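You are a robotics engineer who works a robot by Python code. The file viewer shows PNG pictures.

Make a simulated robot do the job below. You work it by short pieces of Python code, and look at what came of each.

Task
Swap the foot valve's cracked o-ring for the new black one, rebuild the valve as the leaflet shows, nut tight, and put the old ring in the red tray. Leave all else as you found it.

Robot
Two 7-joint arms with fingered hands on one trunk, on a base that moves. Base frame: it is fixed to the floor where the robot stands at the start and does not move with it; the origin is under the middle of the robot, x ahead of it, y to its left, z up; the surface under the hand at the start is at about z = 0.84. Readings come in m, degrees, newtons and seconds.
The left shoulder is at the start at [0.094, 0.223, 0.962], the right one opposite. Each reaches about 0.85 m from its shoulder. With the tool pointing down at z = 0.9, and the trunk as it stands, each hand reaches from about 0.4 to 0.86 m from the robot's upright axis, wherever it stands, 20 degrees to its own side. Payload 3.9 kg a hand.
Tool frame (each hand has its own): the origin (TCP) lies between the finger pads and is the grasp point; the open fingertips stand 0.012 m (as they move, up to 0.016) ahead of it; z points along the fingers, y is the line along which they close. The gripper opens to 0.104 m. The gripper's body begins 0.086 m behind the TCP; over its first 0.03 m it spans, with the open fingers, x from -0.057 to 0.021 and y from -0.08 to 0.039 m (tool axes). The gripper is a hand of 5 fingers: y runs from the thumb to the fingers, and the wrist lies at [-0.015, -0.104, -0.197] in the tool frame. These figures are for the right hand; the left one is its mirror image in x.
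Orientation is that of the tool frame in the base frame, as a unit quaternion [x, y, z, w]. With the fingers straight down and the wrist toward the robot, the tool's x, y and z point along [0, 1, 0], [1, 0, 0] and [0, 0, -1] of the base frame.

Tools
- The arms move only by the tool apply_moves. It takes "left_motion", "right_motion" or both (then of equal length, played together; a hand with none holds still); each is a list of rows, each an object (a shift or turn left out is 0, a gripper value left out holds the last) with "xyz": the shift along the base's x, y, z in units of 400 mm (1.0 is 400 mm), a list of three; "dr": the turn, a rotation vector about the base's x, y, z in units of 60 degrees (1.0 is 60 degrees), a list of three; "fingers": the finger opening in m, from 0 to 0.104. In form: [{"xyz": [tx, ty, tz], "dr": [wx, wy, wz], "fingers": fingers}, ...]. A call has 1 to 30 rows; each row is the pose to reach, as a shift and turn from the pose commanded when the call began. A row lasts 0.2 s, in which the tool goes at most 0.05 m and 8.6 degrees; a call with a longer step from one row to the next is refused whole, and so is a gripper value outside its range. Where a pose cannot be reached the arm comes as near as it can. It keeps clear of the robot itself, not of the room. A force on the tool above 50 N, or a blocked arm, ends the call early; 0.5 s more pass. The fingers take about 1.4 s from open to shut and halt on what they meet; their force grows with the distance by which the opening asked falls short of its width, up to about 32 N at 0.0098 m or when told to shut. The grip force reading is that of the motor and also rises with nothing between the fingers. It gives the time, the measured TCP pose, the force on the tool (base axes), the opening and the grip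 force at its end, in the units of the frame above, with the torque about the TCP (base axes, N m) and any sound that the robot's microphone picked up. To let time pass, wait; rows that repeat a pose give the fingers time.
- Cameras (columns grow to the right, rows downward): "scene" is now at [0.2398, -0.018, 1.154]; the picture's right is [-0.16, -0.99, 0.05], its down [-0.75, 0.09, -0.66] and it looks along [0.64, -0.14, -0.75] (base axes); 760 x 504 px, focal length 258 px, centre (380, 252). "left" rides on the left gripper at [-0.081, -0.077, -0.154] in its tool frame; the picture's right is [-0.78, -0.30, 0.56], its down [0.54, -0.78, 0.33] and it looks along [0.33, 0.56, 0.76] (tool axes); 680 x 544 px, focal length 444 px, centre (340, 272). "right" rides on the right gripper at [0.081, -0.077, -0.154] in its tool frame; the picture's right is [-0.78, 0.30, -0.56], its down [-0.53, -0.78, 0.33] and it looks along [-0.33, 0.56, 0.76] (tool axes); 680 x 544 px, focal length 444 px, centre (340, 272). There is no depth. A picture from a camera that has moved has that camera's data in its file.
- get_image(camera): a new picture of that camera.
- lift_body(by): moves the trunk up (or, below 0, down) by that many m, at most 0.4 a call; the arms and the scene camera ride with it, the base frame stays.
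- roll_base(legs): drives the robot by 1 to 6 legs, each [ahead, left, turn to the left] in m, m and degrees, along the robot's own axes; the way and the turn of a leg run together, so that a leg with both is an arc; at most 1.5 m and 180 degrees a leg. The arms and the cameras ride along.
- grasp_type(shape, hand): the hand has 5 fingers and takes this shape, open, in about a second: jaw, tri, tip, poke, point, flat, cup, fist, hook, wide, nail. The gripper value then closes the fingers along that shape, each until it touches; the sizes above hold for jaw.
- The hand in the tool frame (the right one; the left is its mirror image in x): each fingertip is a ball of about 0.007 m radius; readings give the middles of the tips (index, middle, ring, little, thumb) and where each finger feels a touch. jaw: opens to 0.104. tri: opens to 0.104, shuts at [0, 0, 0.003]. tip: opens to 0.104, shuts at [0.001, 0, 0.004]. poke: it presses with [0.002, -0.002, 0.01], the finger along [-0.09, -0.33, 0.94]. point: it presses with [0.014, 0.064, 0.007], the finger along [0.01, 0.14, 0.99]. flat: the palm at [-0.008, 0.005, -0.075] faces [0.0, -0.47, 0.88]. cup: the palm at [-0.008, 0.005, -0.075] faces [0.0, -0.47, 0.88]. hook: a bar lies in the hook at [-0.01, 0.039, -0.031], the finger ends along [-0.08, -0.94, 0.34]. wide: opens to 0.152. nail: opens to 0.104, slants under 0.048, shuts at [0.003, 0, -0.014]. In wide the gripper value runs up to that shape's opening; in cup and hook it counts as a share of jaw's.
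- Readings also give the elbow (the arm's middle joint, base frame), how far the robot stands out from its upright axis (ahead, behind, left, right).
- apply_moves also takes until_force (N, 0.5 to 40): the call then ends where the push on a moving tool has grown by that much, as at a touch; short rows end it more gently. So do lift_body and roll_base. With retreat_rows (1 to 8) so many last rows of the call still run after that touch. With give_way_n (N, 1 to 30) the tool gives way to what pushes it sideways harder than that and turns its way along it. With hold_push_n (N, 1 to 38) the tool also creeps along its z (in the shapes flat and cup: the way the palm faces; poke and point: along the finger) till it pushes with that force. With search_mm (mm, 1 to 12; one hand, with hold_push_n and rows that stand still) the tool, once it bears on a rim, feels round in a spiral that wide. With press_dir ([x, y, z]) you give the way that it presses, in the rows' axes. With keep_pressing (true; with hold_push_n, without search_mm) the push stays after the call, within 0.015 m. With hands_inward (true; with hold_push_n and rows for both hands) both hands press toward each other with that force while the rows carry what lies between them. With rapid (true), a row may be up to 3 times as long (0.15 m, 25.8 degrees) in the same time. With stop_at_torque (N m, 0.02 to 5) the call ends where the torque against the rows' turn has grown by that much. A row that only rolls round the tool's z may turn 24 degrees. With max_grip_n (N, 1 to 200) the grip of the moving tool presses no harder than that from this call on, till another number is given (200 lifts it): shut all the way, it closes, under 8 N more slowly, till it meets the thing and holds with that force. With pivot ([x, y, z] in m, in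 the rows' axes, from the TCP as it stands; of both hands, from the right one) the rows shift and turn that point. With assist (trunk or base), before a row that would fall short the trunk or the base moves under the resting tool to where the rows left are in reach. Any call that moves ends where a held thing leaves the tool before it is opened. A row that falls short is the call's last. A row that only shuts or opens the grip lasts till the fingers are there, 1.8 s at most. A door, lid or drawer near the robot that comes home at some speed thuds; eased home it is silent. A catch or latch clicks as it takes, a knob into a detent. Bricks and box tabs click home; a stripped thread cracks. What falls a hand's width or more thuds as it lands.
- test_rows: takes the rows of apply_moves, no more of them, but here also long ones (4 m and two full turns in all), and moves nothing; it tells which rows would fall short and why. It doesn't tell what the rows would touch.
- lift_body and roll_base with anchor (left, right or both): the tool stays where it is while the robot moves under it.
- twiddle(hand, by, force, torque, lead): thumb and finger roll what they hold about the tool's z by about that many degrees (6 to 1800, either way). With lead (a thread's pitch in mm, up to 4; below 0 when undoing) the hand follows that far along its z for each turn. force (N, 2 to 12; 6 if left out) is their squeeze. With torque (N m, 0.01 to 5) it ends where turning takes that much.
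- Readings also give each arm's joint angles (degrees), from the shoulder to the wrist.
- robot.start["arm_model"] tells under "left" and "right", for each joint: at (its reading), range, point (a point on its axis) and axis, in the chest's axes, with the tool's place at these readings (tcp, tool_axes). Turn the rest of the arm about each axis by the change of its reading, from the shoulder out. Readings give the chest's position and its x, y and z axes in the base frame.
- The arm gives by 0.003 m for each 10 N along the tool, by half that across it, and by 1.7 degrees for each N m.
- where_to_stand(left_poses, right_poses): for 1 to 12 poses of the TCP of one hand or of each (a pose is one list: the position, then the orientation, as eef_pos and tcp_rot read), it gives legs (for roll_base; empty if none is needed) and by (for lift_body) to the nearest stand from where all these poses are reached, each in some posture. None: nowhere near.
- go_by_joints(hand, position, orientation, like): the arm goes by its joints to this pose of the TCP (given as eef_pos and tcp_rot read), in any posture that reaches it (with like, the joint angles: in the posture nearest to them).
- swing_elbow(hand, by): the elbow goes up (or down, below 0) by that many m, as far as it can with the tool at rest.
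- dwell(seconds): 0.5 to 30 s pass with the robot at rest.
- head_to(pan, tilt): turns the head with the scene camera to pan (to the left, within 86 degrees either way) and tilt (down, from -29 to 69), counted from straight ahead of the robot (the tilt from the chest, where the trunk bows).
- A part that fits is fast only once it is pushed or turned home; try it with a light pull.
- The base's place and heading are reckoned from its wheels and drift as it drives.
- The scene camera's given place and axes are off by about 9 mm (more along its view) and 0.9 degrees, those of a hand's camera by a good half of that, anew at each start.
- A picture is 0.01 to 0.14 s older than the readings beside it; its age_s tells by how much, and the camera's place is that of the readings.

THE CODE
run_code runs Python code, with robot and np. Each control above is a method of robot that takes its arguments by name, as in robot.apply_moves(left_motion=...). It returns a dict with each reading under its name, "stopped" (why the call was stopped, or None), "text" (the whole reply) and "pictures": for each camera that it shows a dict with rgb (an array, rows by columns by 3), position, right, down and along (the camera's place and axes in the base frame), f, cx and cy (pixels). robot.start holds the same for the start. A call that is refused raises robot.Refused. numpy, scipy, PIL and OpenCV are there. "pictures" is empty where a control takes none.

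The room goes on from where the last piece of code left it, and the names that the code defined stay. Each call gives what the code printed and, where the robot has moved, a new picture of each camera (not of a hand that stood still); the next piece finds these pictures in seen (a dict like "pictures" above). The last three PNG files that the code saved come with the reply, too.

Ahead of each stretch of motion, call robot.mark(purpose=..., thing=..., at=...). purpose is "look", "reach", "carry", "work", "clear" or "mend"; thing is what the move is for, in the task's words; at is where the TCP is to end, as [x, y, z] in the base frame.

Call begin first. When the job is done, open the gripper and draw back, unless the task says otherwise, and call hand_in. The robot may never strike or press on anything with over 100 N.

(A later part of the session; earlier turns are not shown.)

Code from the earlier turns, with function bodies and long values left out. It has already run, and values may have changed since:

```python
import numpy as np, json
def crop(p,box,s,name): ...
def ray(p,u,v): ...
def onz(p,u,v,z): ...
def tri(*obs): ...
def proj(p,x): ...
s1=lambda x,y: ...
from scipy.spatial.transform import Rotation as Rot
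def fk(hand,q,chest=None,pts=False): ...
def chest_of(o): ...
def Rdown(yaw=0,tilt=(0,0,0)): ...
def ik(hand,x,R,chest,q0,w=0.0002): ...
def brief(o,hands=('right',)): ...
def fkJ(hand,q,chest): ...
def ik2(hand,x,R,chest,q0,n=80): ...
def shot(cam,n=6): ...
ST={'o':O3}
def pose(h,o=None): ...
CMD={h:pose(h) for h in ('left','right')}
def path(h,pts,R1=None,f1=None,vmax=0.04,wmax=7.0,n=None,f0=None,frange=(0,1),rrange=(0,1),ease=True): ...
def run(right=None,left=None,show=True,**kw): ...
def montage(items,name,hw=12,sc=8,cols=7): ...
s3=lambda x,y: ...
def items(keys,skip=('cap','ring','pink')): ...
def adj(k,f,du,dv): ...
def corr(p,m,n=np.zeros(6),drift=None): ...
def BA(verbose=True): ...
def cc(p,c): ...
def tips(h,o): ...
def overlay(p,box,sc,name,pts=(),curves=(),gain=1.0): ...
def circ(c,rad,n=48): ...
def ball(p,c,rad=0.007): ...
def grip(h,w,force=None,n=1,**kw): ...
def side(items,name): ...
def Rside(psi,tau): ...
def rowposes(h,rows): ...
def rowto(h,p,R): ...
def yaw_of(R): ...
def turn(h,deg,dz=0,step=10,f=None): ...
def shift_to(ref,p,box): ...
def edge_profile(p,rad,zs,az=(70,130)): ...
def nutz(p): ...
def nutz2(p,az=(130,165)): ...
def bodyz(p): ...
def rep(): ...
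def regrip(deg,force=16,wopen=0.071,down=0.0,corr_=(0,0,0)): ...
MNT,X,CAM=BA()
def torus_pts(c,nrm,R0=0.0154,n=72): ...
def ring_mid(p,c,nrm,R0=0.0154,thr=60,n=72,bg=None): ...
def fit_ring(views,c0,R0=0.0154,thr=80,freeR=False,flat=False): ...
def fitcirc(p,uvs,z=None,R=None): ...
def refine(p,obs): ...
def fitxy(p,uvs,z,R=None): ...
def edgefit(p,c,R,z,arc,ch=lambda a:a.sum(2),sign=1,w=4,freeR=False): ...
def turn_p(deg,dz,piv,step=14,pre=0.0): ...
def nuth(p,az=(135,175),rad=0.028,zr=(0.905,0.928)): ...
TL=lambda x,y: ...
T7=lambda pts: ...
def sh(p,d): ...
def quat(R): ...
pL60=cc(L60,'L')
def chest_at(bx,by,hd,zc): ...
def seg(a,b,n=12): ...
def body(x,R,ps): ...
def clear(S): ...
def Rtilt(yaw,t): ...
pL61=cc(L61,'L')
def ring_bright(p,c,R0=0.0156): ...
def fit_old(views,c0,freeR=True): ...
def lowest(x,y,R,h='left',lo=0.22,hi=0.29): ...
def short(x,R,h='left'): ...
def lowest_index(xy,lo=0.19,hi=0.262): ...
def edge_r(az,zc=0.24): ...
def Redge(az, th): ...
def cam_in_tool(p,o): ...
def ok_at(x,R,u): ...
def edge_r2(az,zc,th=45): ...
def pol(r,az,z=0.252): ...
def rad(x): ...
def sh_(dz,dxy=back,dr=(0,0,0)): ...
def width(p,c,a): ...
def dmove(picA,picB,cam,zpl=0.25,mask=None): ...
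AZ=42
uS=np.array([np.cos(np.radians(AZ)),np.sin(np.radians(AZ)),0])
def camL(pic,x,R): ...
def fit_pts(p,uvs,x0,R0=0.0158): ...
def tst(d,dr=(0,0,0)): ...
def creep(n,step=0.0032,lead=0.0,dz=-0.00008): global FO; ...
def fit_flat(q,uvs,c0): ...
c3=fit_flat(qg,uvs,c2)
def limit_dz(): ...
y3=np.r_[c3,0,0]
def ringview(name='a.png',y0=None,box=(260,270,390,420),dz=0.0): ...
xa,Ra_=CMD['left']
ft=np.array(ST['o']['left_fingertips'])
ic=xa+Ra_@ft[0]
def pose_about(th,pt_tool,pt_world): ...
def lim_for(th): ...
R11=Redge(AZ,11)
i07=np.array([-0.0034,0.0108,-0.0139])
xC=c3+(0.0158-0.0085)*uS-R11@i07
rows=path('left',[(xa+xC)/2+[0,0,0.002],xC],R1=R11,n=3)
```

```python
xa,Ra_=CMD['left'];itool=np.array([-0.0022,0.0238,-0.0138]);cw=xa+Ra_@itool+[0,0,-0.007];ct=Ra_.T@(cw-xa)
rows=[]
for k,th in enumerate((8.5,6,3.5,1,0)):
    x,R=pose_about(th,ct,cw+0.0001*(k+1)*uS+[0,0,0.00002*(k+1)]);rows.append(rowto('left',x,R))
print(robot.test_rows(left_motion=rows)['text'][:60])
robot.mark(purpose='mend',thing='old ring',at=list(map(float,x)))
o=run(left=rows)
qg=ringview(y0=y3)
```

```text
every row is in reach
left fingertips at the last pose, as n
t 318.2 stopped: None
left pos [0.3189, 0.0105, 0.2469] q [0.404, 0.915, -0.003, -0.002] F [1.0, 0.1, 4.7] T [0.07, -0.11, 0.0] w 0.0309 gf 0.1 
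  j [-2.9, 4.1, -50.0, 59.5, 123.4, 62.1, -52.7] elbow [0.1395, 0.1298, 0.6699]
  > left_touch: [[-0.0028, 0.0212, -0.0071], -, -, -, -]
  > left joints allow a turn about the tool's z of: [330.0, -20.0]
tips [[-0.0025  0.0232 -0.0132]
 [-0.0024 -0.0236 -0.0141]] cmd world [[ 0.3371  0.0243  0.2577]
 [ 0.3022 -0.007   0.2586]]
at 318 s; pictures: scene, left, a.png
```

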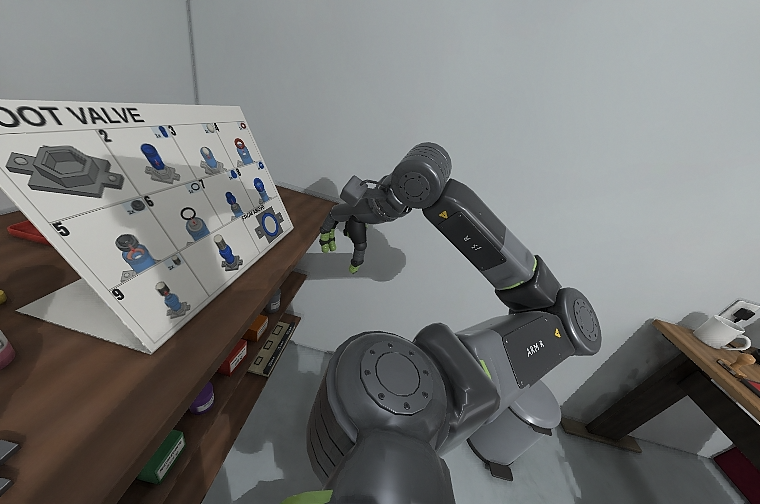

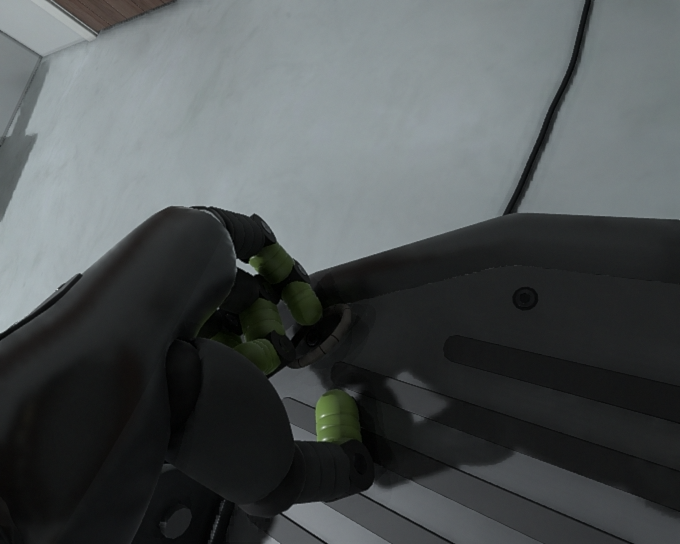

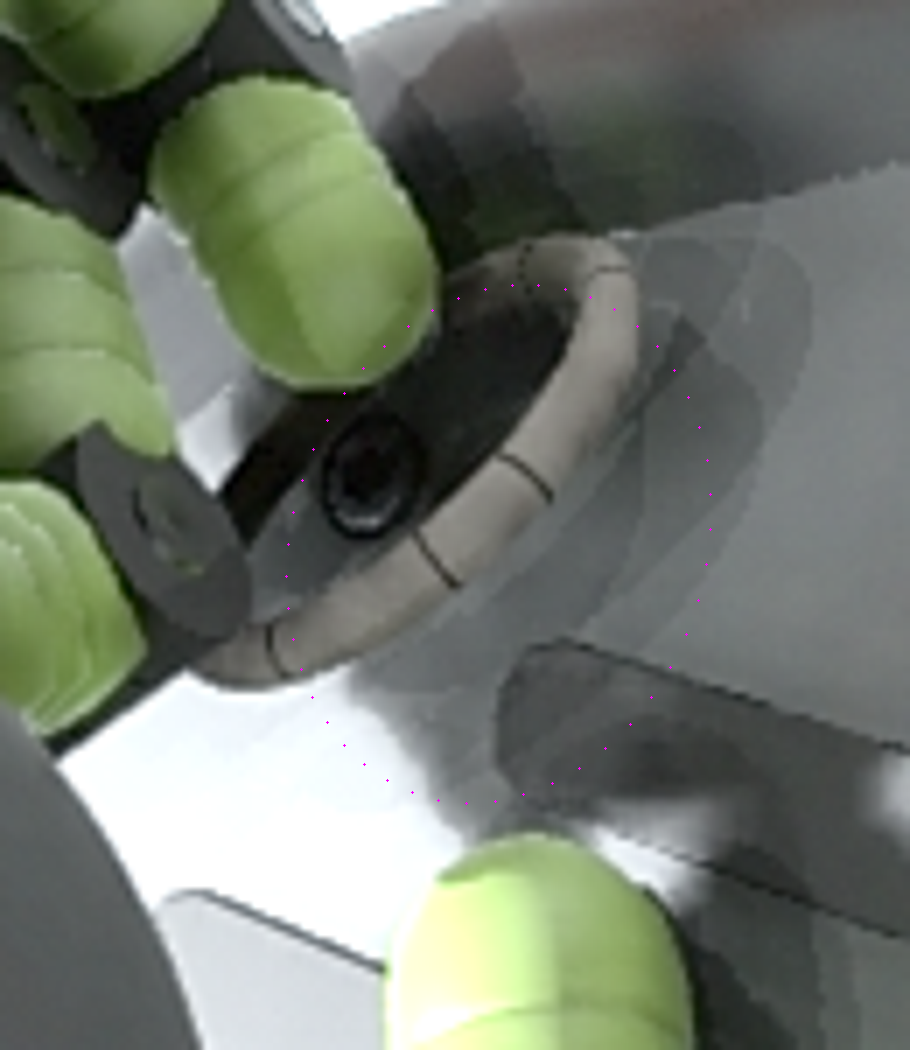

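```python
arm=[0.0027,0.0049,0.0071,0.0093,0.0113,0.0128,0.0135,0.0135]
fin=[None,0.0287,0.0254,0.0221,0.0188,0.0155,0.0122,0.0122]
rows=[]
for k,(a_,f_) in enumerate(zip(arm,fin)):
    r_={'xyz':list(map(float,(a_*uS+[0,0,0.00008*(k+1)])/0.4))}
    if f_ is not None: r_['fingers']=f_
    rows.append(r_)
print(robot.test_rows(left_motion=rows)['text'][:60])
robot.mark(purpose='mend',thing='old ring',at=list(map(float,CMD['left'][0]+0.0135*uS)))
o=run(left=rows);FO=0.0122
qg=ringview(y0=y3,box=(260,280,400,420))
```

```text
every row is in reach
left fingertips at the last pose, as n
t 320.5 stopped: None
left pos [0.3283, 0.0188, 0.2452] q [0.405, 0.914, -0.001, -0.002] F [-1.0, -1.0, 1.2] T [-0.03, -0.01, 0.0] w 0.0128 gf 0.1 
  j [-2.3, 4.9, -49.2, 60.0, 124.1, 61.3, -53.6] elbow [0.1385, 0.1337, 0.6647]
  > left_touch: [[-0.0061, 0.0089, -0.0083], -, -, -, -]
  > left joints allow a turn about the tool's z of: [330.0, -40.0]
tips [[-0.0031  0.0131 -0.0139]
 [-0.0033 -0.0141 -0.0152]] cmd world [[0.34   0.0261 0.259 ]
 [0.3199 0.0078 0.2603]]
at 320 s; pictures: scene, left, a.png
```

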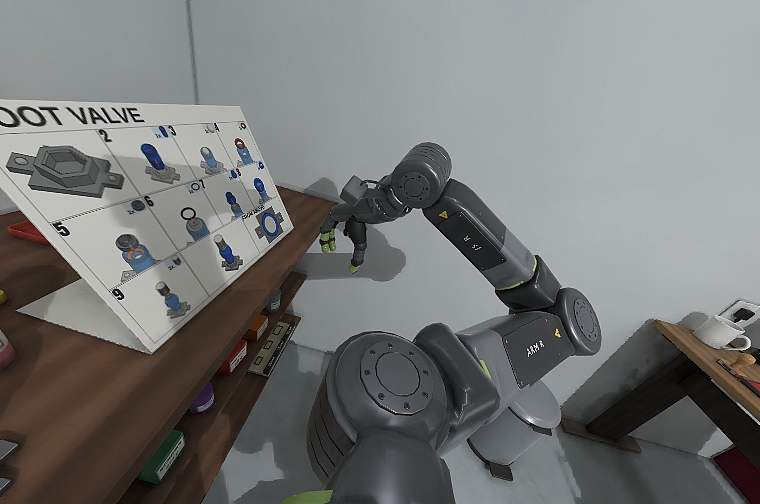

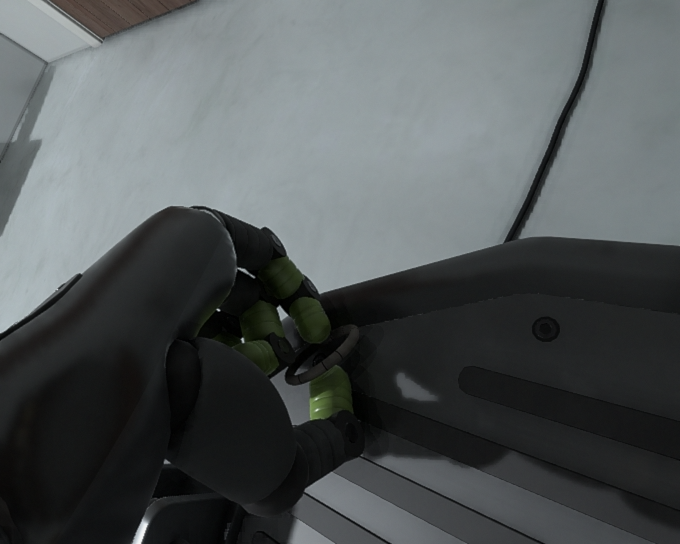

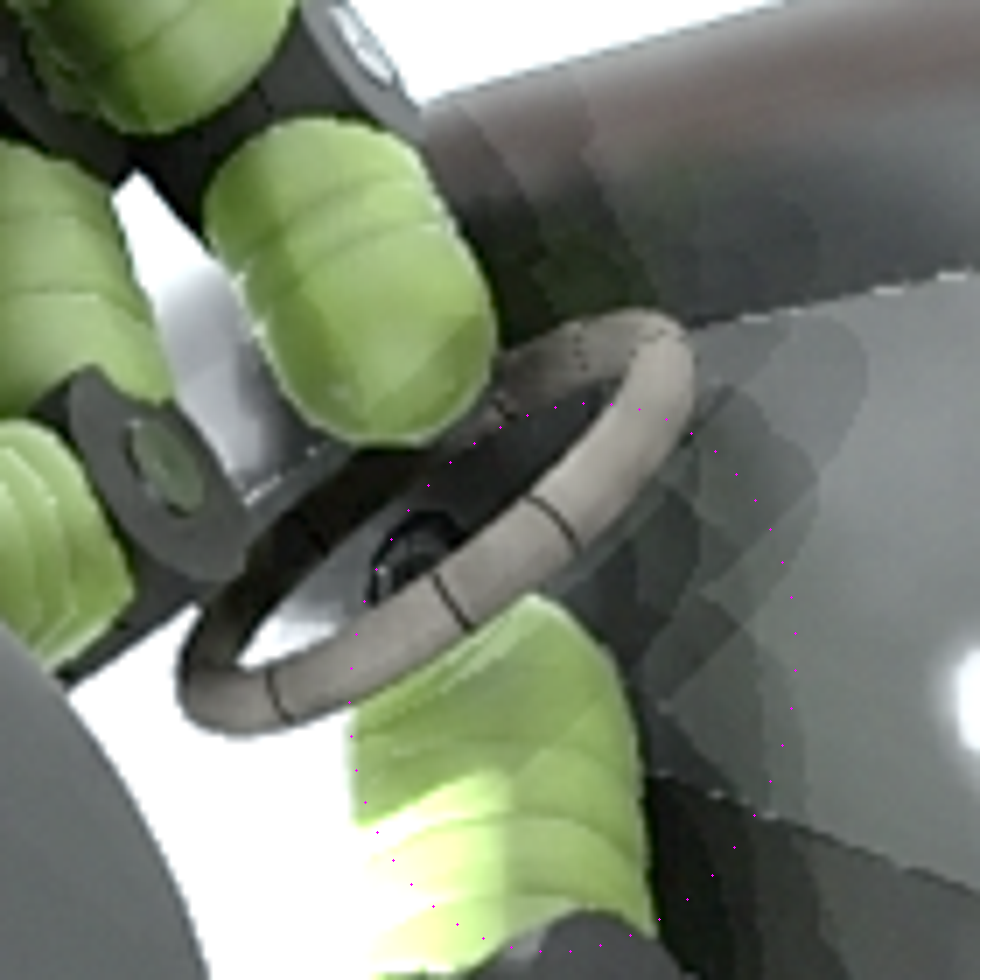

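```python
d=0.003*uS+[0,0,0.0015]
rows=[{'xyz':list(map(float,d*0.4/0.4)),'fingers':0.0088},{'xyz':list(map(float,d*0.8/0.4)),'fingers':0.0054},{'xyz':list(map(float,d/0.4)),'fingers':0.0}]+[{'xyz':list(map(float,d/0.4)),'fingers':0.0}]*3
robot.mark(purpose='mend',thing='old ring',at=list(map(float,CMD['left'][0]+d)))
o=run(left=rows,max_grip_n=5)
qg=ringview(box=(260,280,400,430))
```

```text
t 322.7 stopped: None
left pos [0.3302, 0.0198, 0.2463] q [0.405, 0.914, -0.001, -0.003] F [0.3, -0.4, 0.4] T [-0.03, -0.04, 0.02] w 0.0 gf 5.0 
  j [-1.7, 5.7, -50.5, 60.7, 125.6, 62.0, -53.6] elbow [0.1418, 0.1394, 0.6696]
  > left joints allow a turn about the tool's z of: [330.0, -40.0]
tips [[-0.0048  0.0039 -0.0127]
 [-0.0023 -0.0076 -0.0153]] cmd world [[0.3365 0.0207 0.2593]
 [0.3263 0.0149 0.2619]]
at 323 s; pictures: scene, left, a.png
```

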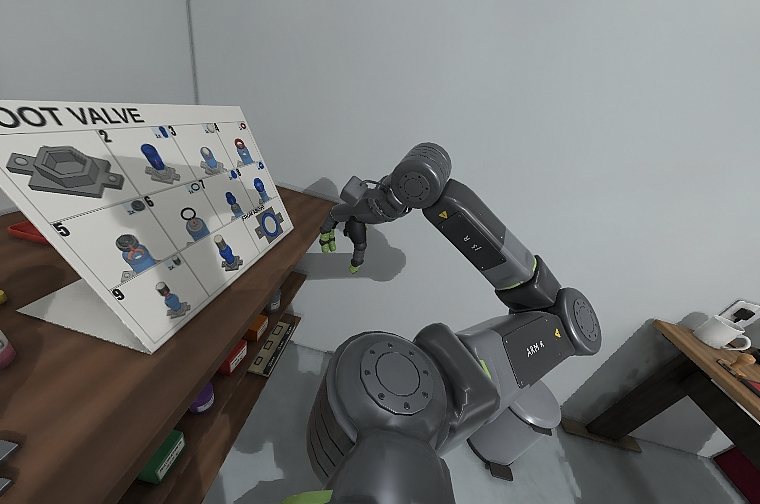

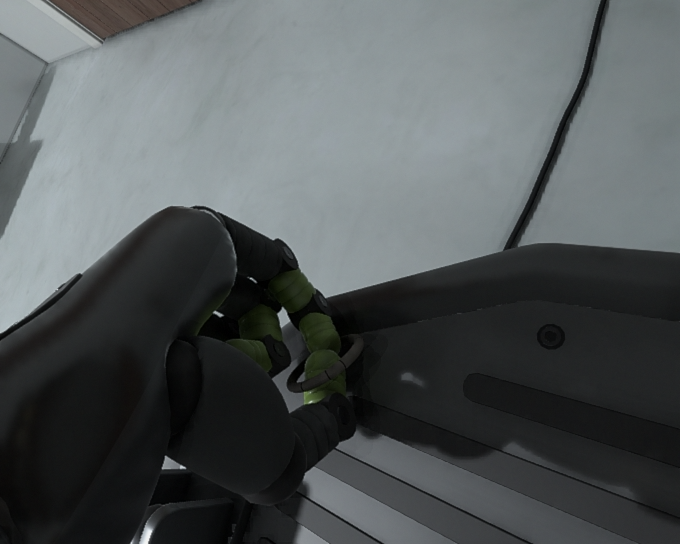

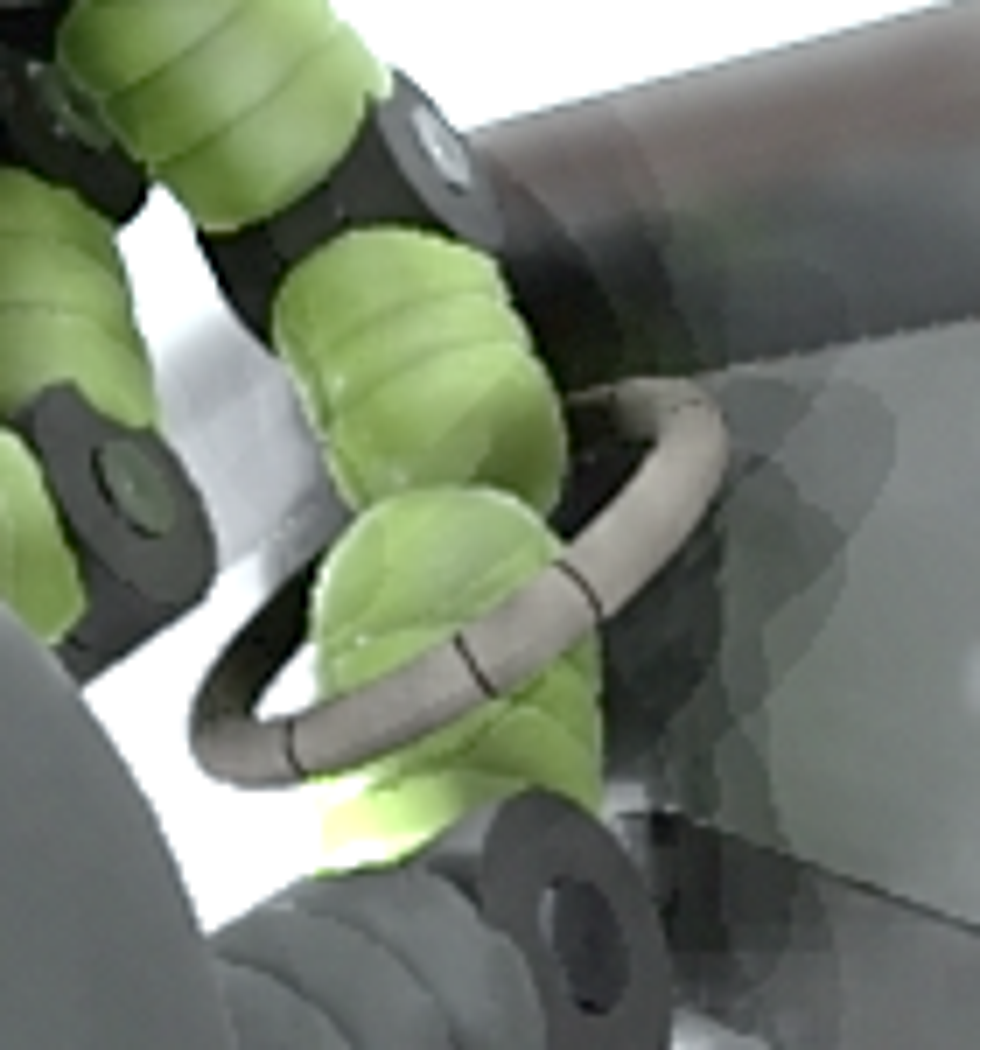

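```python
x0=CMD['left'][0].copy()
robot.mark(purpose='mend',thing='old ring',at=list(map(float,x0+[-0.008,-0.006,0.05])))
o=run(left=path('left',[x0+[0,0,0.015],x0+[-0.008,-0.006,0.05]],n=6))
qg=ringview(box=(260,280,400,430))
```

```text
t 324.4 stopped: None
left pos [0.322, 0.0154, 0.2965] q [0.405, 0.914, -0.001, -0.003] F [0.2, 0.6, 0.1] T [-0.01, -0.01, 0.0] w 0.0 gf 4.9 
  j [-7.8, 9.2, -49.6, 76.9, 126.8, 68.4, -61.8] elbow [0.1097, 0.1625, 0.6814]
  > left joints allow a turn about the tool's z of: [340.0, -30.0]
tips [[-0.0048  0.0039 -0.0127]
 [-0.0023 -0.0076 -0.0153]] cmd world [[0.3285 0.0147 0.3093]
 [0.3183 0.0089 0.3119]]
at 325 s; pictures: scene, left, a.png
```

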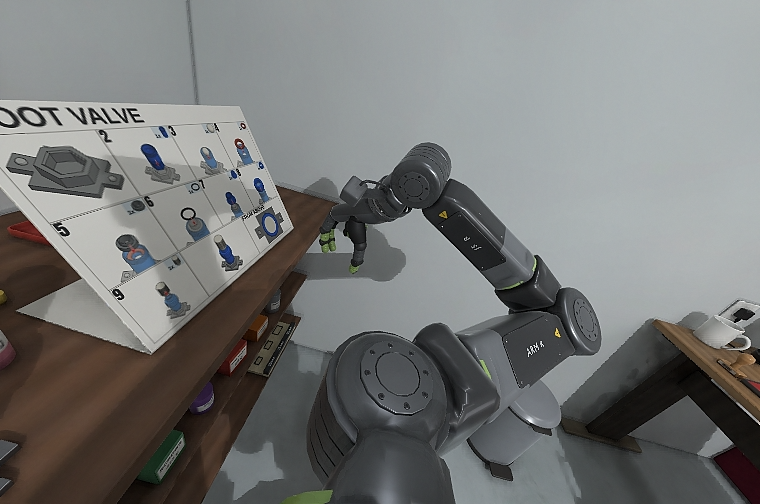

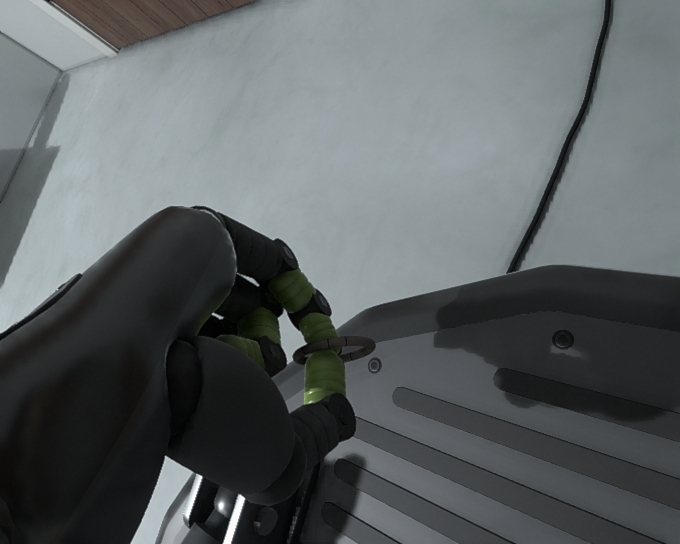

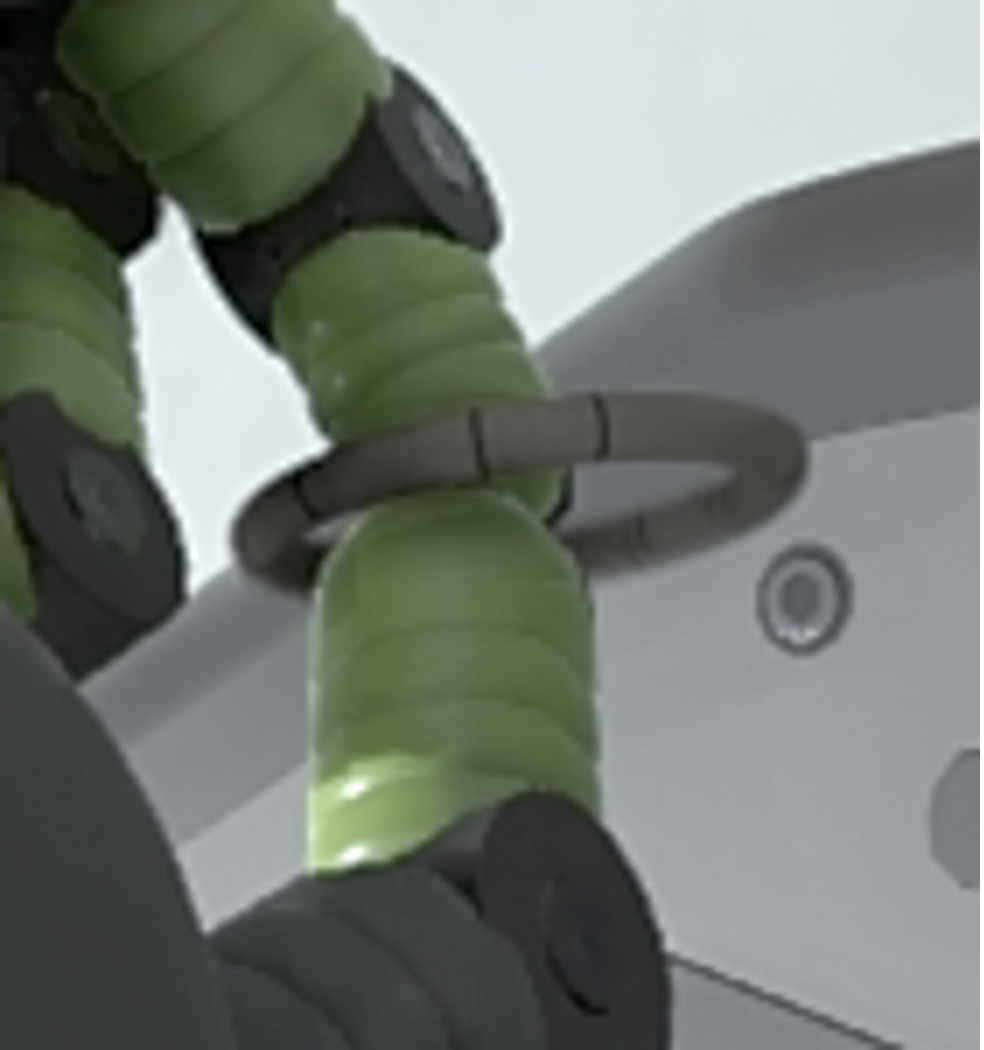

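```python
print('shelf corner',tri((pL60,355,358),(pL61,311,340)))
x0=CMD['left'][0].copy()
RC=Rtilt(-12,12)
XC=np.array([0.1393+0.27,-0.1015+0.46,0.86])
rows=path('left',[[0.345,0.05,0.42],[0.39,0.22,0.66],XC],R1=RC,vmax=0.042,rrange=(0.05,0.9))
print(len(rows),robot.test_rows(left_motion=rows)['text'][:300])
# simulate posture along the way, then the reach from the new stand
q=np.array(ST['o']['left_joint angles']);ch=chest_of(ST['o'])
for x,R in rowposes('left',rows)[::3]+[rowposes('left',rows)[-1]]:
    q,e,ps=ik2('left',np.array(x),R,ch,q);print(np.round(x,2),q.round(0),round(e,4),ps[3].round(2))
for (bx,by,hd,zc) in ((0.175,-0.15,-63,1.20),(0.175,-0.17,-63,1.20),(0.175,-0.15,-63,1.25),(0.175,-0.19,-65,1.24)):
    ch2=chest_at(bx,by,hd,zc);Rz=Rot.from_euler('z',hd,degrees=True).as_matrix()
    xs=np.array([bx,by,0])+Rz@np.array([0.27,0.46,0.86+zc-0.995]);q2=q.copy();out=[]
    for x in (xs,[0.77,-0.3,1.02],[0.81,-0.48,0.95],[0.82,-0.595,0.90],[0.82,-0.595,0.872]):
        R=Rtilt(-75,12);q2,e,ps=ik2('left',np.array(x),R,ch2,q2);c_=clear(body(np.array(x),R,ps));out.append((np.round(x,2),q2.round(0),round(e,3),{k:round(float(v),3) for k,v in c_.items()},ps[3].round(2)))
    print(bx,by,hd,zc)
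    for r_ in out: print('  ',*r_)
```

```text
shelf corner (array([ 0.5839, -0.127 ,  0.1013]), [0.0027369578124580756, 0.0027369578124580895])
20 left hand would fall short: row 10, 11, 12, 13, 14, 15, 16, 17, 18, 19, 20 (row 10: joint 4 at its end (1 is at the shoulder); short by 0.028 m and 3.0 degrees; another posture of the arm reaches the last pose; with assist the robot looks for a place from which the rows are in reach)
left fingertips
[0.33 0.02 0.32] [ -9.  11. -49.  82. 128.  70. -65.] 0.0 [0.1  0.17 0.68]
[0.34 0.04 0.39] [-14.  20. -49. 104. 130.  75. -78.] 0.0 [0.08 0.22 0.71]
[0.36 0.09 0.49] [-18.  36. -47. 127. 135.  77. -89.] 0.0 [0.08 0.3  0.75]
[0.38 0.16 0.59] [-16.  69. -47. 144. 143.  73. -79.] 0.0135 [0.16 0.42 0.87]
[0.39 0.24 0.69] [-15. 120. -58. 144. 119.  59. -26.] 0.0436 [0.3  0.41 1.11]
[0.4  0.3  0.78] [  8. 147. -76. 144.  89.  47.   5.] 0.0083 [0.25 0.32 1.25]
[0.41 0.35 0.84] [ 69. 147. -77. 136. -26.  25. 119.] 0.0001 [0.01 0.32 1.15]
[0.41 0.36 0.86] [ 72. 147. -75. 133. -30.  30. 125.] 0.0 [0.   0.32 1.13]
0.175 -0.15 -63 1.2
   [ 0.71 -0.18  1.06] [ 50. 137. -67. 130. -35.  22. 134.] 0.0 {'leaf': 0.213, 'valve': 0.156, 'can': 0.22, 'wall': 0.196, 'top': 0.25} [0.52 0.19 1.36]
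   [ 0.77 -0.3   1.02] [ 13. 120. -37. 115. -41.   9. 147.] 0.0 {'leaf': 0.139, 'valve': 0.139, 'can': 0.152, 'wall': 0.134, 'top': 0.205} [0.64 0.08 1.35]
   [ 0.81 -0.48  0.95] [-54. 126.  20.  85. -38.   5. 155.] 0.0 {'leaf': 0.013, 'valve': 0.175, 'can': 0.124, 'wall': 0.094, 'top': 0.135} [ 0.7  -0.11  1.29]
   [ 0.82 -0.6   0.9 ] [-66. 147.  15.  68.  64.   8.  72.] 0.037 {'leaf': 0.041, 'valve': 0.178, 'can': 0.146, 'wall': 0.084, 'top': 0.085} [ 0.66 -0.22  1.28]
   [ 0.82 -0.6   0.87] [-66. 147.  13.  71.  89.   9.  48.] 0.055 {'leaf': 0.045, 'valve': 0.178, 'can': 0.131, 'wall': 0.084, 'top': 0.057} [ 0.66 -0.22  1.28]
0.175 -0.17 -63 1.2
   [ 0.71 -0.2   1.06] [ 50. 137. -67. 130. -35.  22. 134.] 0.0 {'leaf': 0.194, 'valve': 0.15, 'can': 0.207, 'wall': 0.196, 'top': 0.25} [0.52 0.17 1.36]
   [ 0.77 -0.3   1.02] [ 21. 120. -45. 116. -41.  11. 144.] 0.0 {'leaf': 0.139, 'valve': 0.139, 'can': 0.152, 'wall': 0.134, 'top': 0.205} [0.63 0.08 1.34]
   [ 0.81 -0.48  0.95] [-50. 124.  17.  88. -40.   4. 155.] 0.0 {'leaf': 0.013, 'valve': 0.175, 'can': 0.124, 'wall': 0.094, 'top': 0.135} [ 0.7  -0.11  1.3 ]
   [ 0.82 -0.6   0.9 ] [-66. 147.  12.  68.  70.  11.  67.] 0.024 {'leaf': 0.041, 'valve': 0.172, 'can': 0.146, 'wall': 0.084, 'top': 0.085} [ 0.66 -0.24  1.28]
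   [ 0.82 -0.6   0.87] [-66. 147.  11.  72.  90.  11.  47.] 0.043 {'leaf': 0.044, 'valve': 0.172, 'can': 0.131, 'wall': 0.084, 'top': 0.057} [ 0.66 -0.24  1.28]
0.175 -0.15 -63 1.25
   [ 0.71 -0.18  1.11] [ 47. 136. -66. 129. -36.  21. 136.] 0.0 {'leaf': 0.221, 'valve': 0.188, 'can': 0.257, 'wall': 0.196, 'top': 0.3} [0.53 0.19 1.41]
   [ 0.77 -0.3   1.02] [  2. 114. -34. 112. -43.   3. 145.] 0.0 {'leaf': 0.139, 'valve': 0.139, 'can': 0.152, 'wall': 0.134, 'top': 0.205} [0.66 0.07 1.37]
   [ 0.81 -0.48  0.95] [-66. 129.  23.  80.  40.   3.  77.] 0.0 {'leaf': 0.013, 'valve': 0.175, 'can': 0.124, 'wall': 0.094, 'top': 0.135} [ 0.7  -0.12  1.31]
   [ 0.82 -0.6   0.9 ] [-66. 147.  11.  75. 105.  10.  32.] 0.083 {'leaf': 0.041, 'valve': 0.207, 'can': 0.146, 'wall': 0.084, 'top': 0.085} [ 0.66 -0.21  1.34]
   [ 0.82 -0.6   0.87] [-66. 147.  10.  77. 116.  11.  21.] 0.103 {'leaf': 0.046, 'valve': 0.197, 'can': 0.131, 'wall': 0.084, 'top': 0.057} [ 0.66 -0.21  1.34]
0.175 -0.19 -65 1.24
   [ 0.71 -0.24  1.1 ] [ 46. 137. -65. 130. -35.  19. 137.] 0.0 {'leaf': 0.164, 'valve': 0.17, 'can': 0.219, 'wall': 0.198, 'top': 0.29} [0.53 0.13 1.41]
   [ 0.77 -0.3   1.02] [ 30. 116. -60. 116. -41.   9. 138.] 0.0 {'leaf': 0.139, 'valve': 0.139, 'can': 0.152, 'wall': 0.134, 'top': 0.205} [0.63 0.07 1.36]
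   [ 0.81 -0.48  0.95] [-56. 118.  18.  89. -42.   1. 151.] 0.0 {'leaf': 0.013, 'valve': 0.175, 'can': 0.124, 'wall': 0.094, 'top': 0.135} [ 0.7  -0.12  1.31]
   [ 0.82 -0.6   0.9 ] [-66. 141.  14.  78. -41.  -8. 172.] 0.05 {'leaf': 0.038, 'valve': 0.206, 'can': 0.146, 'wall': 0.084, 'top': 0.085} [ 0.67 -0.24  1.32]
   [ 0.82 -0.6   0.87] [-66. 142.  11.  80. -39. -11. 172.] 0.069 {'leaf': 0.029, 'valve': 0.198, 'can': 0.131, 'wall': 0.084, 'top': 0.057} [ 0.67 -0.25  1.32]
at 325 s; pictures: scene
```

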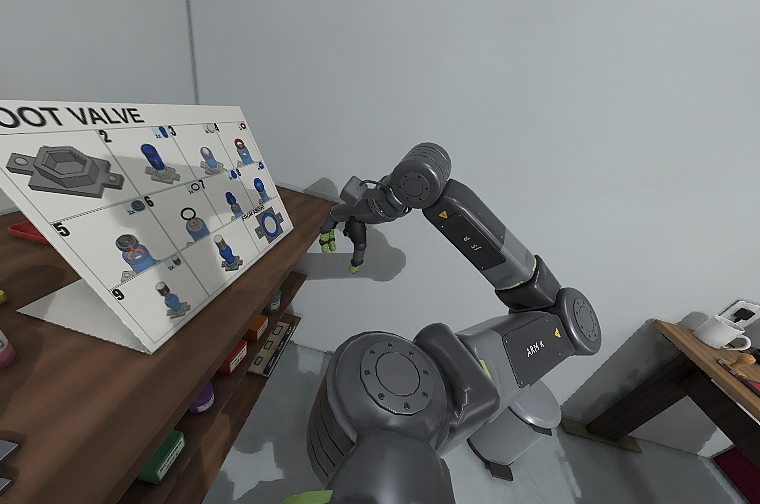

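```python
def simulate(hand,rows_poses,ch,q):
    out=[]
    for x,R in rows_poses:
        q,e,ps=ik2(hand,np.array(x),R,ch,q);out.append((np.array(x),R,q.copy(),e,ps))
    return out
sv=CMD['left'];zc=1.20;dz=zc-0.995
ch1=chest_at(0.1393,-0.1015,0,zc)
q=np.array(ST['o']['left_joint angles'])
for z_ in np.linspace(0.995,zc,5):
    q,e,ps=ik2('left',sv[0]+[0,0,z_-0.995],sv[1],chest_at(0.1393,-0.1015,0,z_),q)
print(q.round(0),e)
CMD['left']=(sv[0]+[0,0,dz],sv[1])
for yawc,rr_ in ((-15,(0,0.6)),(-30,(0,0.6))):
    RC=Rtilt(yawc,15);XC=np.array([0.1393+0.34,-0.1015+0.50,1.06])
    rows=path('left',[[0.42,0.12,0.66],[0.49,0.28,0.88],XC],R1=RC,vmax=0.042,rrange=rr_)
    S_=simulate('left',rowposes('left',rows),ch1,q)
    for s in S_[::4]+[S_[-1]]: print(s[0].round(2),s[2].round(0),round(s[3],4),s[4][3].round(2))
    bx,by,hd=0.18,-0.16,-63
    ch2=chest_at(bx,by,hd,zc);Rz=Rot.from_euler('z',hd,degrees=True).as_matrix()
    keep=CMD['left'];CMD['left']=(np.array([bx,by,0])+Rz@np.array([0.34,0.50,1.06]),Rz@RC)
    rows2=path('left',[[0.81,-0.36,1.02],[0.825,-0.50,0.96],[0.825,-0.595,0.885]],R1=Rtilt(-80,15),vmax=0.04)
    for s in simulate('left',rowposes('left',rows2),ch2,S_[-1][2])[::2]:
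        c_=clear(body(s[0],s[1],s[4]));print('    ',s[0].round(2),s[2].round(0),round(s[3],4),s[4][3].round(2),{k:round(float(v),3) for k,v in c_.items()})
    CMD['left']=keep
CMD['left']=sv
```

```text
[-12.   8. -50.  73. 133.  68. -65.] 0.0001314374517508926
[0.33 0.02 0.51] [-12.  11. -50.  77. 134.  68. -68.] 0.0 [0.09 0.17 0.88]
[0.39 0.08 0.6 ] [-12.  28. -49. 100. 142.  65. -84.] 0.0 [0.1  0.26 0.91]
[0.44 0.15 0.71] [-10.  55. -45. 120. 156.  54. -95.] 0.0 [0.13 0.38 1.  ]
[0.49 0.25 0.83] [-12.  93. -35. 125. 152.  25. -73.] 0.0 [0.18 0.45 1.2 ]
[0.49 0.33 0.95] [ 28. 114. -62. 124. 120.   2. -28.] 0.0 [0.12 0.43 1.31]
[0.48 0.39 1.04] [ 59. 119. -69. 116. 128. -27. -35.] 0.0 [0.05 0.42 1.28]
[0.48 0.4  1.06] [ 61. 119. -68. 115. 129. -31. -36.] 0.0 [0.04 0.42 1.28]
     [ 0.79 -0.25  1.05] [ 58. 116. -65. 113. 127. -30. -33.] 0.0 [0.61 0.15 1.28] {'leaf': 0.184, 'valve': 0.185, 'can': 0.204, 'wall': 0.118, 'top': 0.238}
     [ 0.8  -0.31  1.04] [ 49. 107. -56. 108. 117. -28. -24.] 0.0 [0.65 0.11 1.26] {'leaf': 0.156, 'valve': 0.17, 'can': 0.182, 'wall': 0.104, 'top': 0.222}
     [ 0.81 -0.37  1.02] [ 42.  92. -45. 101. 100. -33. -12.] 0.0001 [0.69 0.06 1.21] {'leaf': 0.118, 'valve': 0.163, 'can': 0.166, 'wall': 0.092, 'top': 0.199}
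     [ 0.82 -0.44  0.99] [ 47.  74. -42.  90.  85. -42.  -8.] 0.0001 [ 0.7  -0.01  1.14] {'leaf': 0.057, 'valve': 0.174, 'can': 0.154, 'wall': 0.082, 'top': 0.171}
     [ 0.82 -0.51  0.95] [ 52.  60. -44.  78.  78. -44. -11.] 0.0 [ 0.7  -0.08  1.1 ] {'leaf': 0.03, 'valve': 0.13, 'can': 0.133, 'wall': 0.078, 'top': 0.137}
     [ 0.82 -0.56  0.92] [ 55.  50. -46.  65.  76. -42. -16.] 0.0 [ 0.69 -0.13  1.08] {'leaf': 0.047, 'valve': 0.09, 'can': 0.124, 'wall': 0.078, 'top': 0.099}
     [ 0.82 -0.6   0.88] [ 58.  42. -47.  54.  77. -39. -23.] 0.0 [ 0.67 -0.18  1.06] {'leaf': 0.062, 'valve': 0.058, 'can': 0.096, 'wall': 0.078, 'top': 0.068}
[0.33 0.02 0.51] [-12.  11. -50.  77. 134.  67. -68.] 0.0 [0.09 0.17 0.88]
[0.39 0.08 0.6 ] [-12.  30. -50. 101. 142.  62. -86.] 0.0 [0.1  0.27 0.91]
[0.44 0.15 0.71] [ -7.  60. -48. 119. 158.  44. -97.] 0.0 [0.14 0.4  1.02]
[0.49 0.25 0.83] [  8.  93. -52. 119. 122.   6. -51.] 0.0002 [0.17 0.45 1.2 ]
[0.49 0.33 0.95] [ -5. 124. -45. 116.  56.  27.  35.] 0.0 [0.2  0.4  1.37]
[0.48 0.39 1.04] [ -5. 139. -52. 107.  50.  48.  51.] 0.0 [0.2  0.35 1.43]
[0.48 0.4  1.06] [ -5. 141. -53. 105.  49.  51.  53.] 0.0 [0.2  0.34 1.44]
     [ 0.79 -0.25  1.05] [ -7. 140. -49. 104.  50.  49.  54.] 0.0 [ 0.61 -0.02  1.43] {'leaf': 0.184, 'valve': 0.208, 'can': 0.205, 'wall': 0.098, 'top': 0.238}
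     [ 0.8  -0.31  1.04] [-15. 138. -39. 101.  53.  42.  56.] 0.0 [ 0.63 -0.05  1.42] {'leaf': 0.157, 'valve': 0.188, 'can': 0.184, 'wall': 0.089, 'top': 0.222}
     [ 0.81 -0.37  1.02] [-26. 136. -25.  95.  57.  35.  59.] 0.0 [ 0.65 -0.08  1.39] {'leaf': 0.138, 'valve': 0.174, 'can': 0.168, 'wall': 0.083, 'top': 0.199}
     [ 0.82 -0.44  0.99] [-41. 138. -11.  86.  62.  29.  61.] 0.0 [ 0.67 -0.14  1.36] {'leaf': 0.073, 'valve': 0.179, 'can': 0.159, 'wall': 0.079, 'top': 0.171}
     [ 0.82 -0.51  0.95] [-55. 142.   0.  75.  67.  25.  63.] 0.0 [ 0.67 -0.19  1.32] {'leaf': 0.037, 'valve': 0.195, 'can': 0.134, 'wall': 0.077, 'top': 0.137}
     [ 0.82 -0.56  0.92] [-66. 147.   6.  66.  72.  23.  64.] 0.0056 [ 0.67 -0.23  1.28] {'leaf': 0.049, 'valve': 0.174, 'can': 0.124, 'wall': 0.077, 'top': 0.099}
     [ 0.82 -0.6   0.88] [-66. 147.  10.  70.  83.  16.  52.] 0.0429 [ 0.67 -0.23  1.28] {'leaf': 0.058, 'valve': 0.174, 'can': 0.126, 'wall': 0.078, 'top': 0.068}
at 325 s; pictures: none, as the robot has not moved
```

```python
robot.mark(purpose='carry',thing='old ring',at=[0.48,0.40,1.06])
o=robot.lift_body(by=0.2);ST['o']=o;brief(o,('left','right'));print(o['chest position'],o['chest axes'][0])
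CMD['left']=pose('left');CMD['right']=pose('right')
RC=Rtilt(-15,15);XC=np.array([0.1393+0.34,-0.1015+0.50,1.06])
rows=path('left',[[0.42,0.12,0.66],[0.49,0.28,0.88],XC],R1=RC,vmax=0.042,rrange=(0,0.6))
print(len(rows),robot.test_rows(left_motion=rows)['text'][:300])
```

```text
t 328.0 stopped: None
left pos [0.3235, 0.0141, 0.4965] q [0.405, 0.914, 0.0, -0.002] F [-0.5, 1.0, 1.0] T [0.02, -0.01, 0.02] w 0.0 gf 4.7 
  j [-11.0, 7.3, -50.8, 68.4, 133.8, 66.4, -63.2] elbow [0.1001, 0.1511, 0.8816]
right pos [0.3103, -0.62, 1.1285] q [0.906, 0.423, 0.0, 0.002] F [-0.6, 0.0, 0.2] T [-0.05, 0.02, -0.01] w 0.0606 gf 0.1 
  j [76.2, 141.2, -57.0, 135.7, -89.4, 69.1, -137.5] elbow [-0.0761, -0.5427, 1.2784]
[0.1142, -0.1016, 1.2054] [0.9998, 0.0022, -0.0172]
22 every row is in reach
left fingertips at the last pose, as now bent (base frame): [[0.478, 0.394, 1.074], [0.464, 0.411, 1.115], [0.464, 0.429, 1.121], [0.465, 0.441, 1.126], [0.468, 0.4, 1.073]]
at 328 s; pictures: scene, right, left
```

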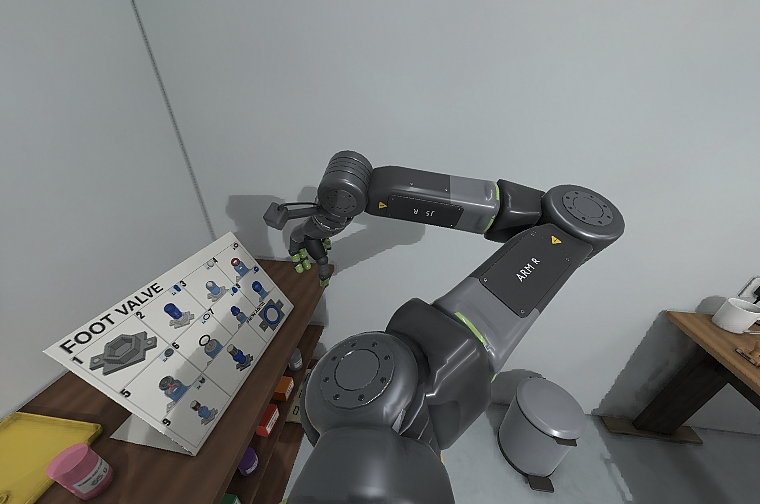

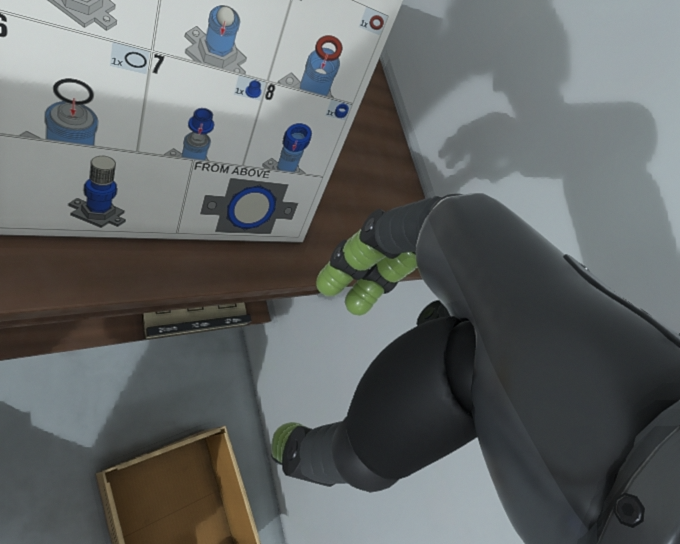

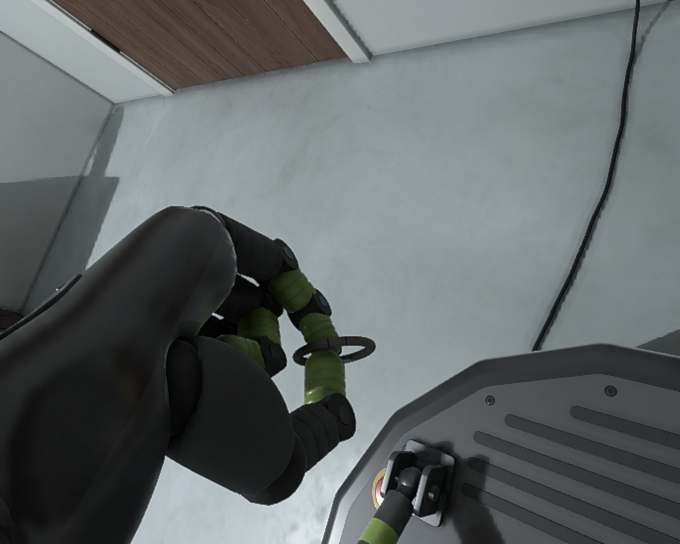

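```python
robot.mark(purpose='carry',thing='old ring',at=list(map(float,XC)))
o=run(left=rows)
o=robot.head_to(pan=28,tilt=45);ST['o']=o
print(o['stands out'],o['chest position'])
```

```text
t 332.9 stopped: None
left pos [0.4756, 0.4003, 1.0596] q [0.788, 0.601, 0.079, 0.104] F [-0.1, -0.8, -0.9] T [0.04, -0.01, 0.01] w 0.0 gf 4.7 
  j [51.0, 120.0, -64.5, 114.0, 137.6, -26.9, -43.1] elbow [0.0488, 0.4186, 1.3086]
  > left joints allow a turn about the tool's z of: [120.0, -40.0]
[0.374, 0.357, 0.611, 0.581] [0.1136, -0.0989, 1.2054]
at 335 s; pictures: scene, left
```

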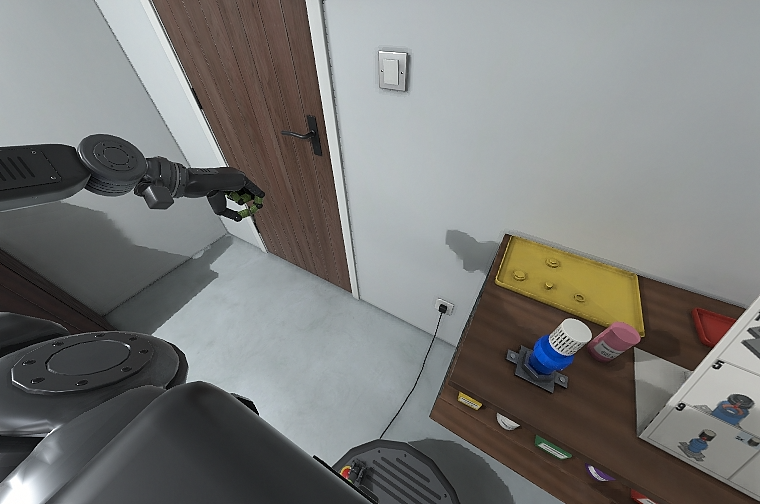

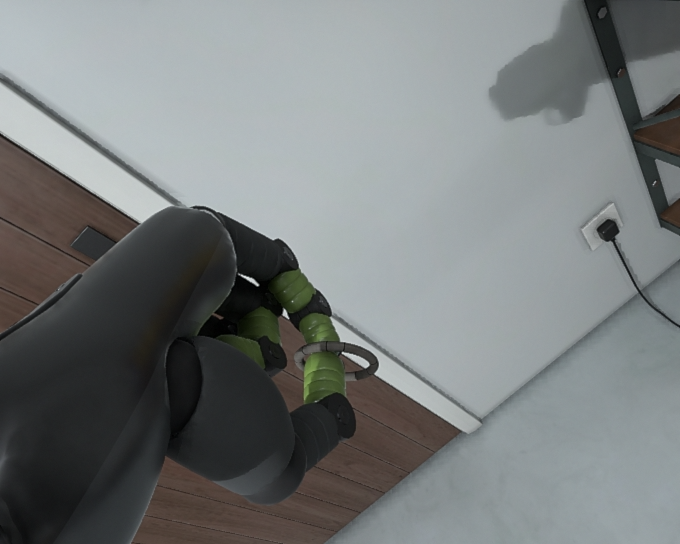

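```python
S80=shot('scene',4);p80=cc(S80,'S')
robot.mark(purpose='carry',thing='old ring',at=[0.78,-0.23,1.06])
o=robot.roll_base(legs=[[0.069,-0.030,-63]]);ST['o']=o;brief(o,('left','right'));print(o['robot x, y, heading'],o['chest position'])
CMD['left']=pose('left');CMD['right']=pose('right')
S81=shot('scene',6);p81=cc(S81,'S');L81=shot('left',6);pL81=cc(L81,'L')
pts=[X[k] for k in('bL','bR','cap','lBL','lF','lTL','p2','p3','p4','pink','tBL')]+[np.array([0.874,-0.557,0.852]),np.array([0.778,-0.557,0.852])]
overlay(p81,(200,100,640,420),2.5,'a.png',pts=pts)
overlay(pL81,(0,0,680,544),1.6,'b.png',pts=pts)
```

```text
t 338.5 stopped: None
left pos [0.7783, -0.2384, 1.0613] q [0.987, 0.095, 0.014, 0.129] F [-0.9, 0.5, 0.8] T [-0.01, -0.01, -0.02] w 0.0 gf 4.8 
  j [51.0, 120.2, -64.5, 114.2, 137.6, -26.9, -43.0] elbow [0.6052, 0.1534, 1.3076]
right pos [-0.2087, -0.5373, 1.1309] q [0.993, -0.12, -0.001, 0.004] F [0.0, -0.4, -0.8] T [-0.02, 0.0, 0.02] w 0.0606 gf 0.1 
  j [76.4, 141.3, -57.1, 135.6, -89.3, 69.0, -137.8] elbow [-0.3109, -0.1549, 1.2799]
[0.1803, -0.161, -64.2] [0.1712, -0.1327, 1.2061]
at 338 s; pictures: scene, right, left, a.png, b.png
```

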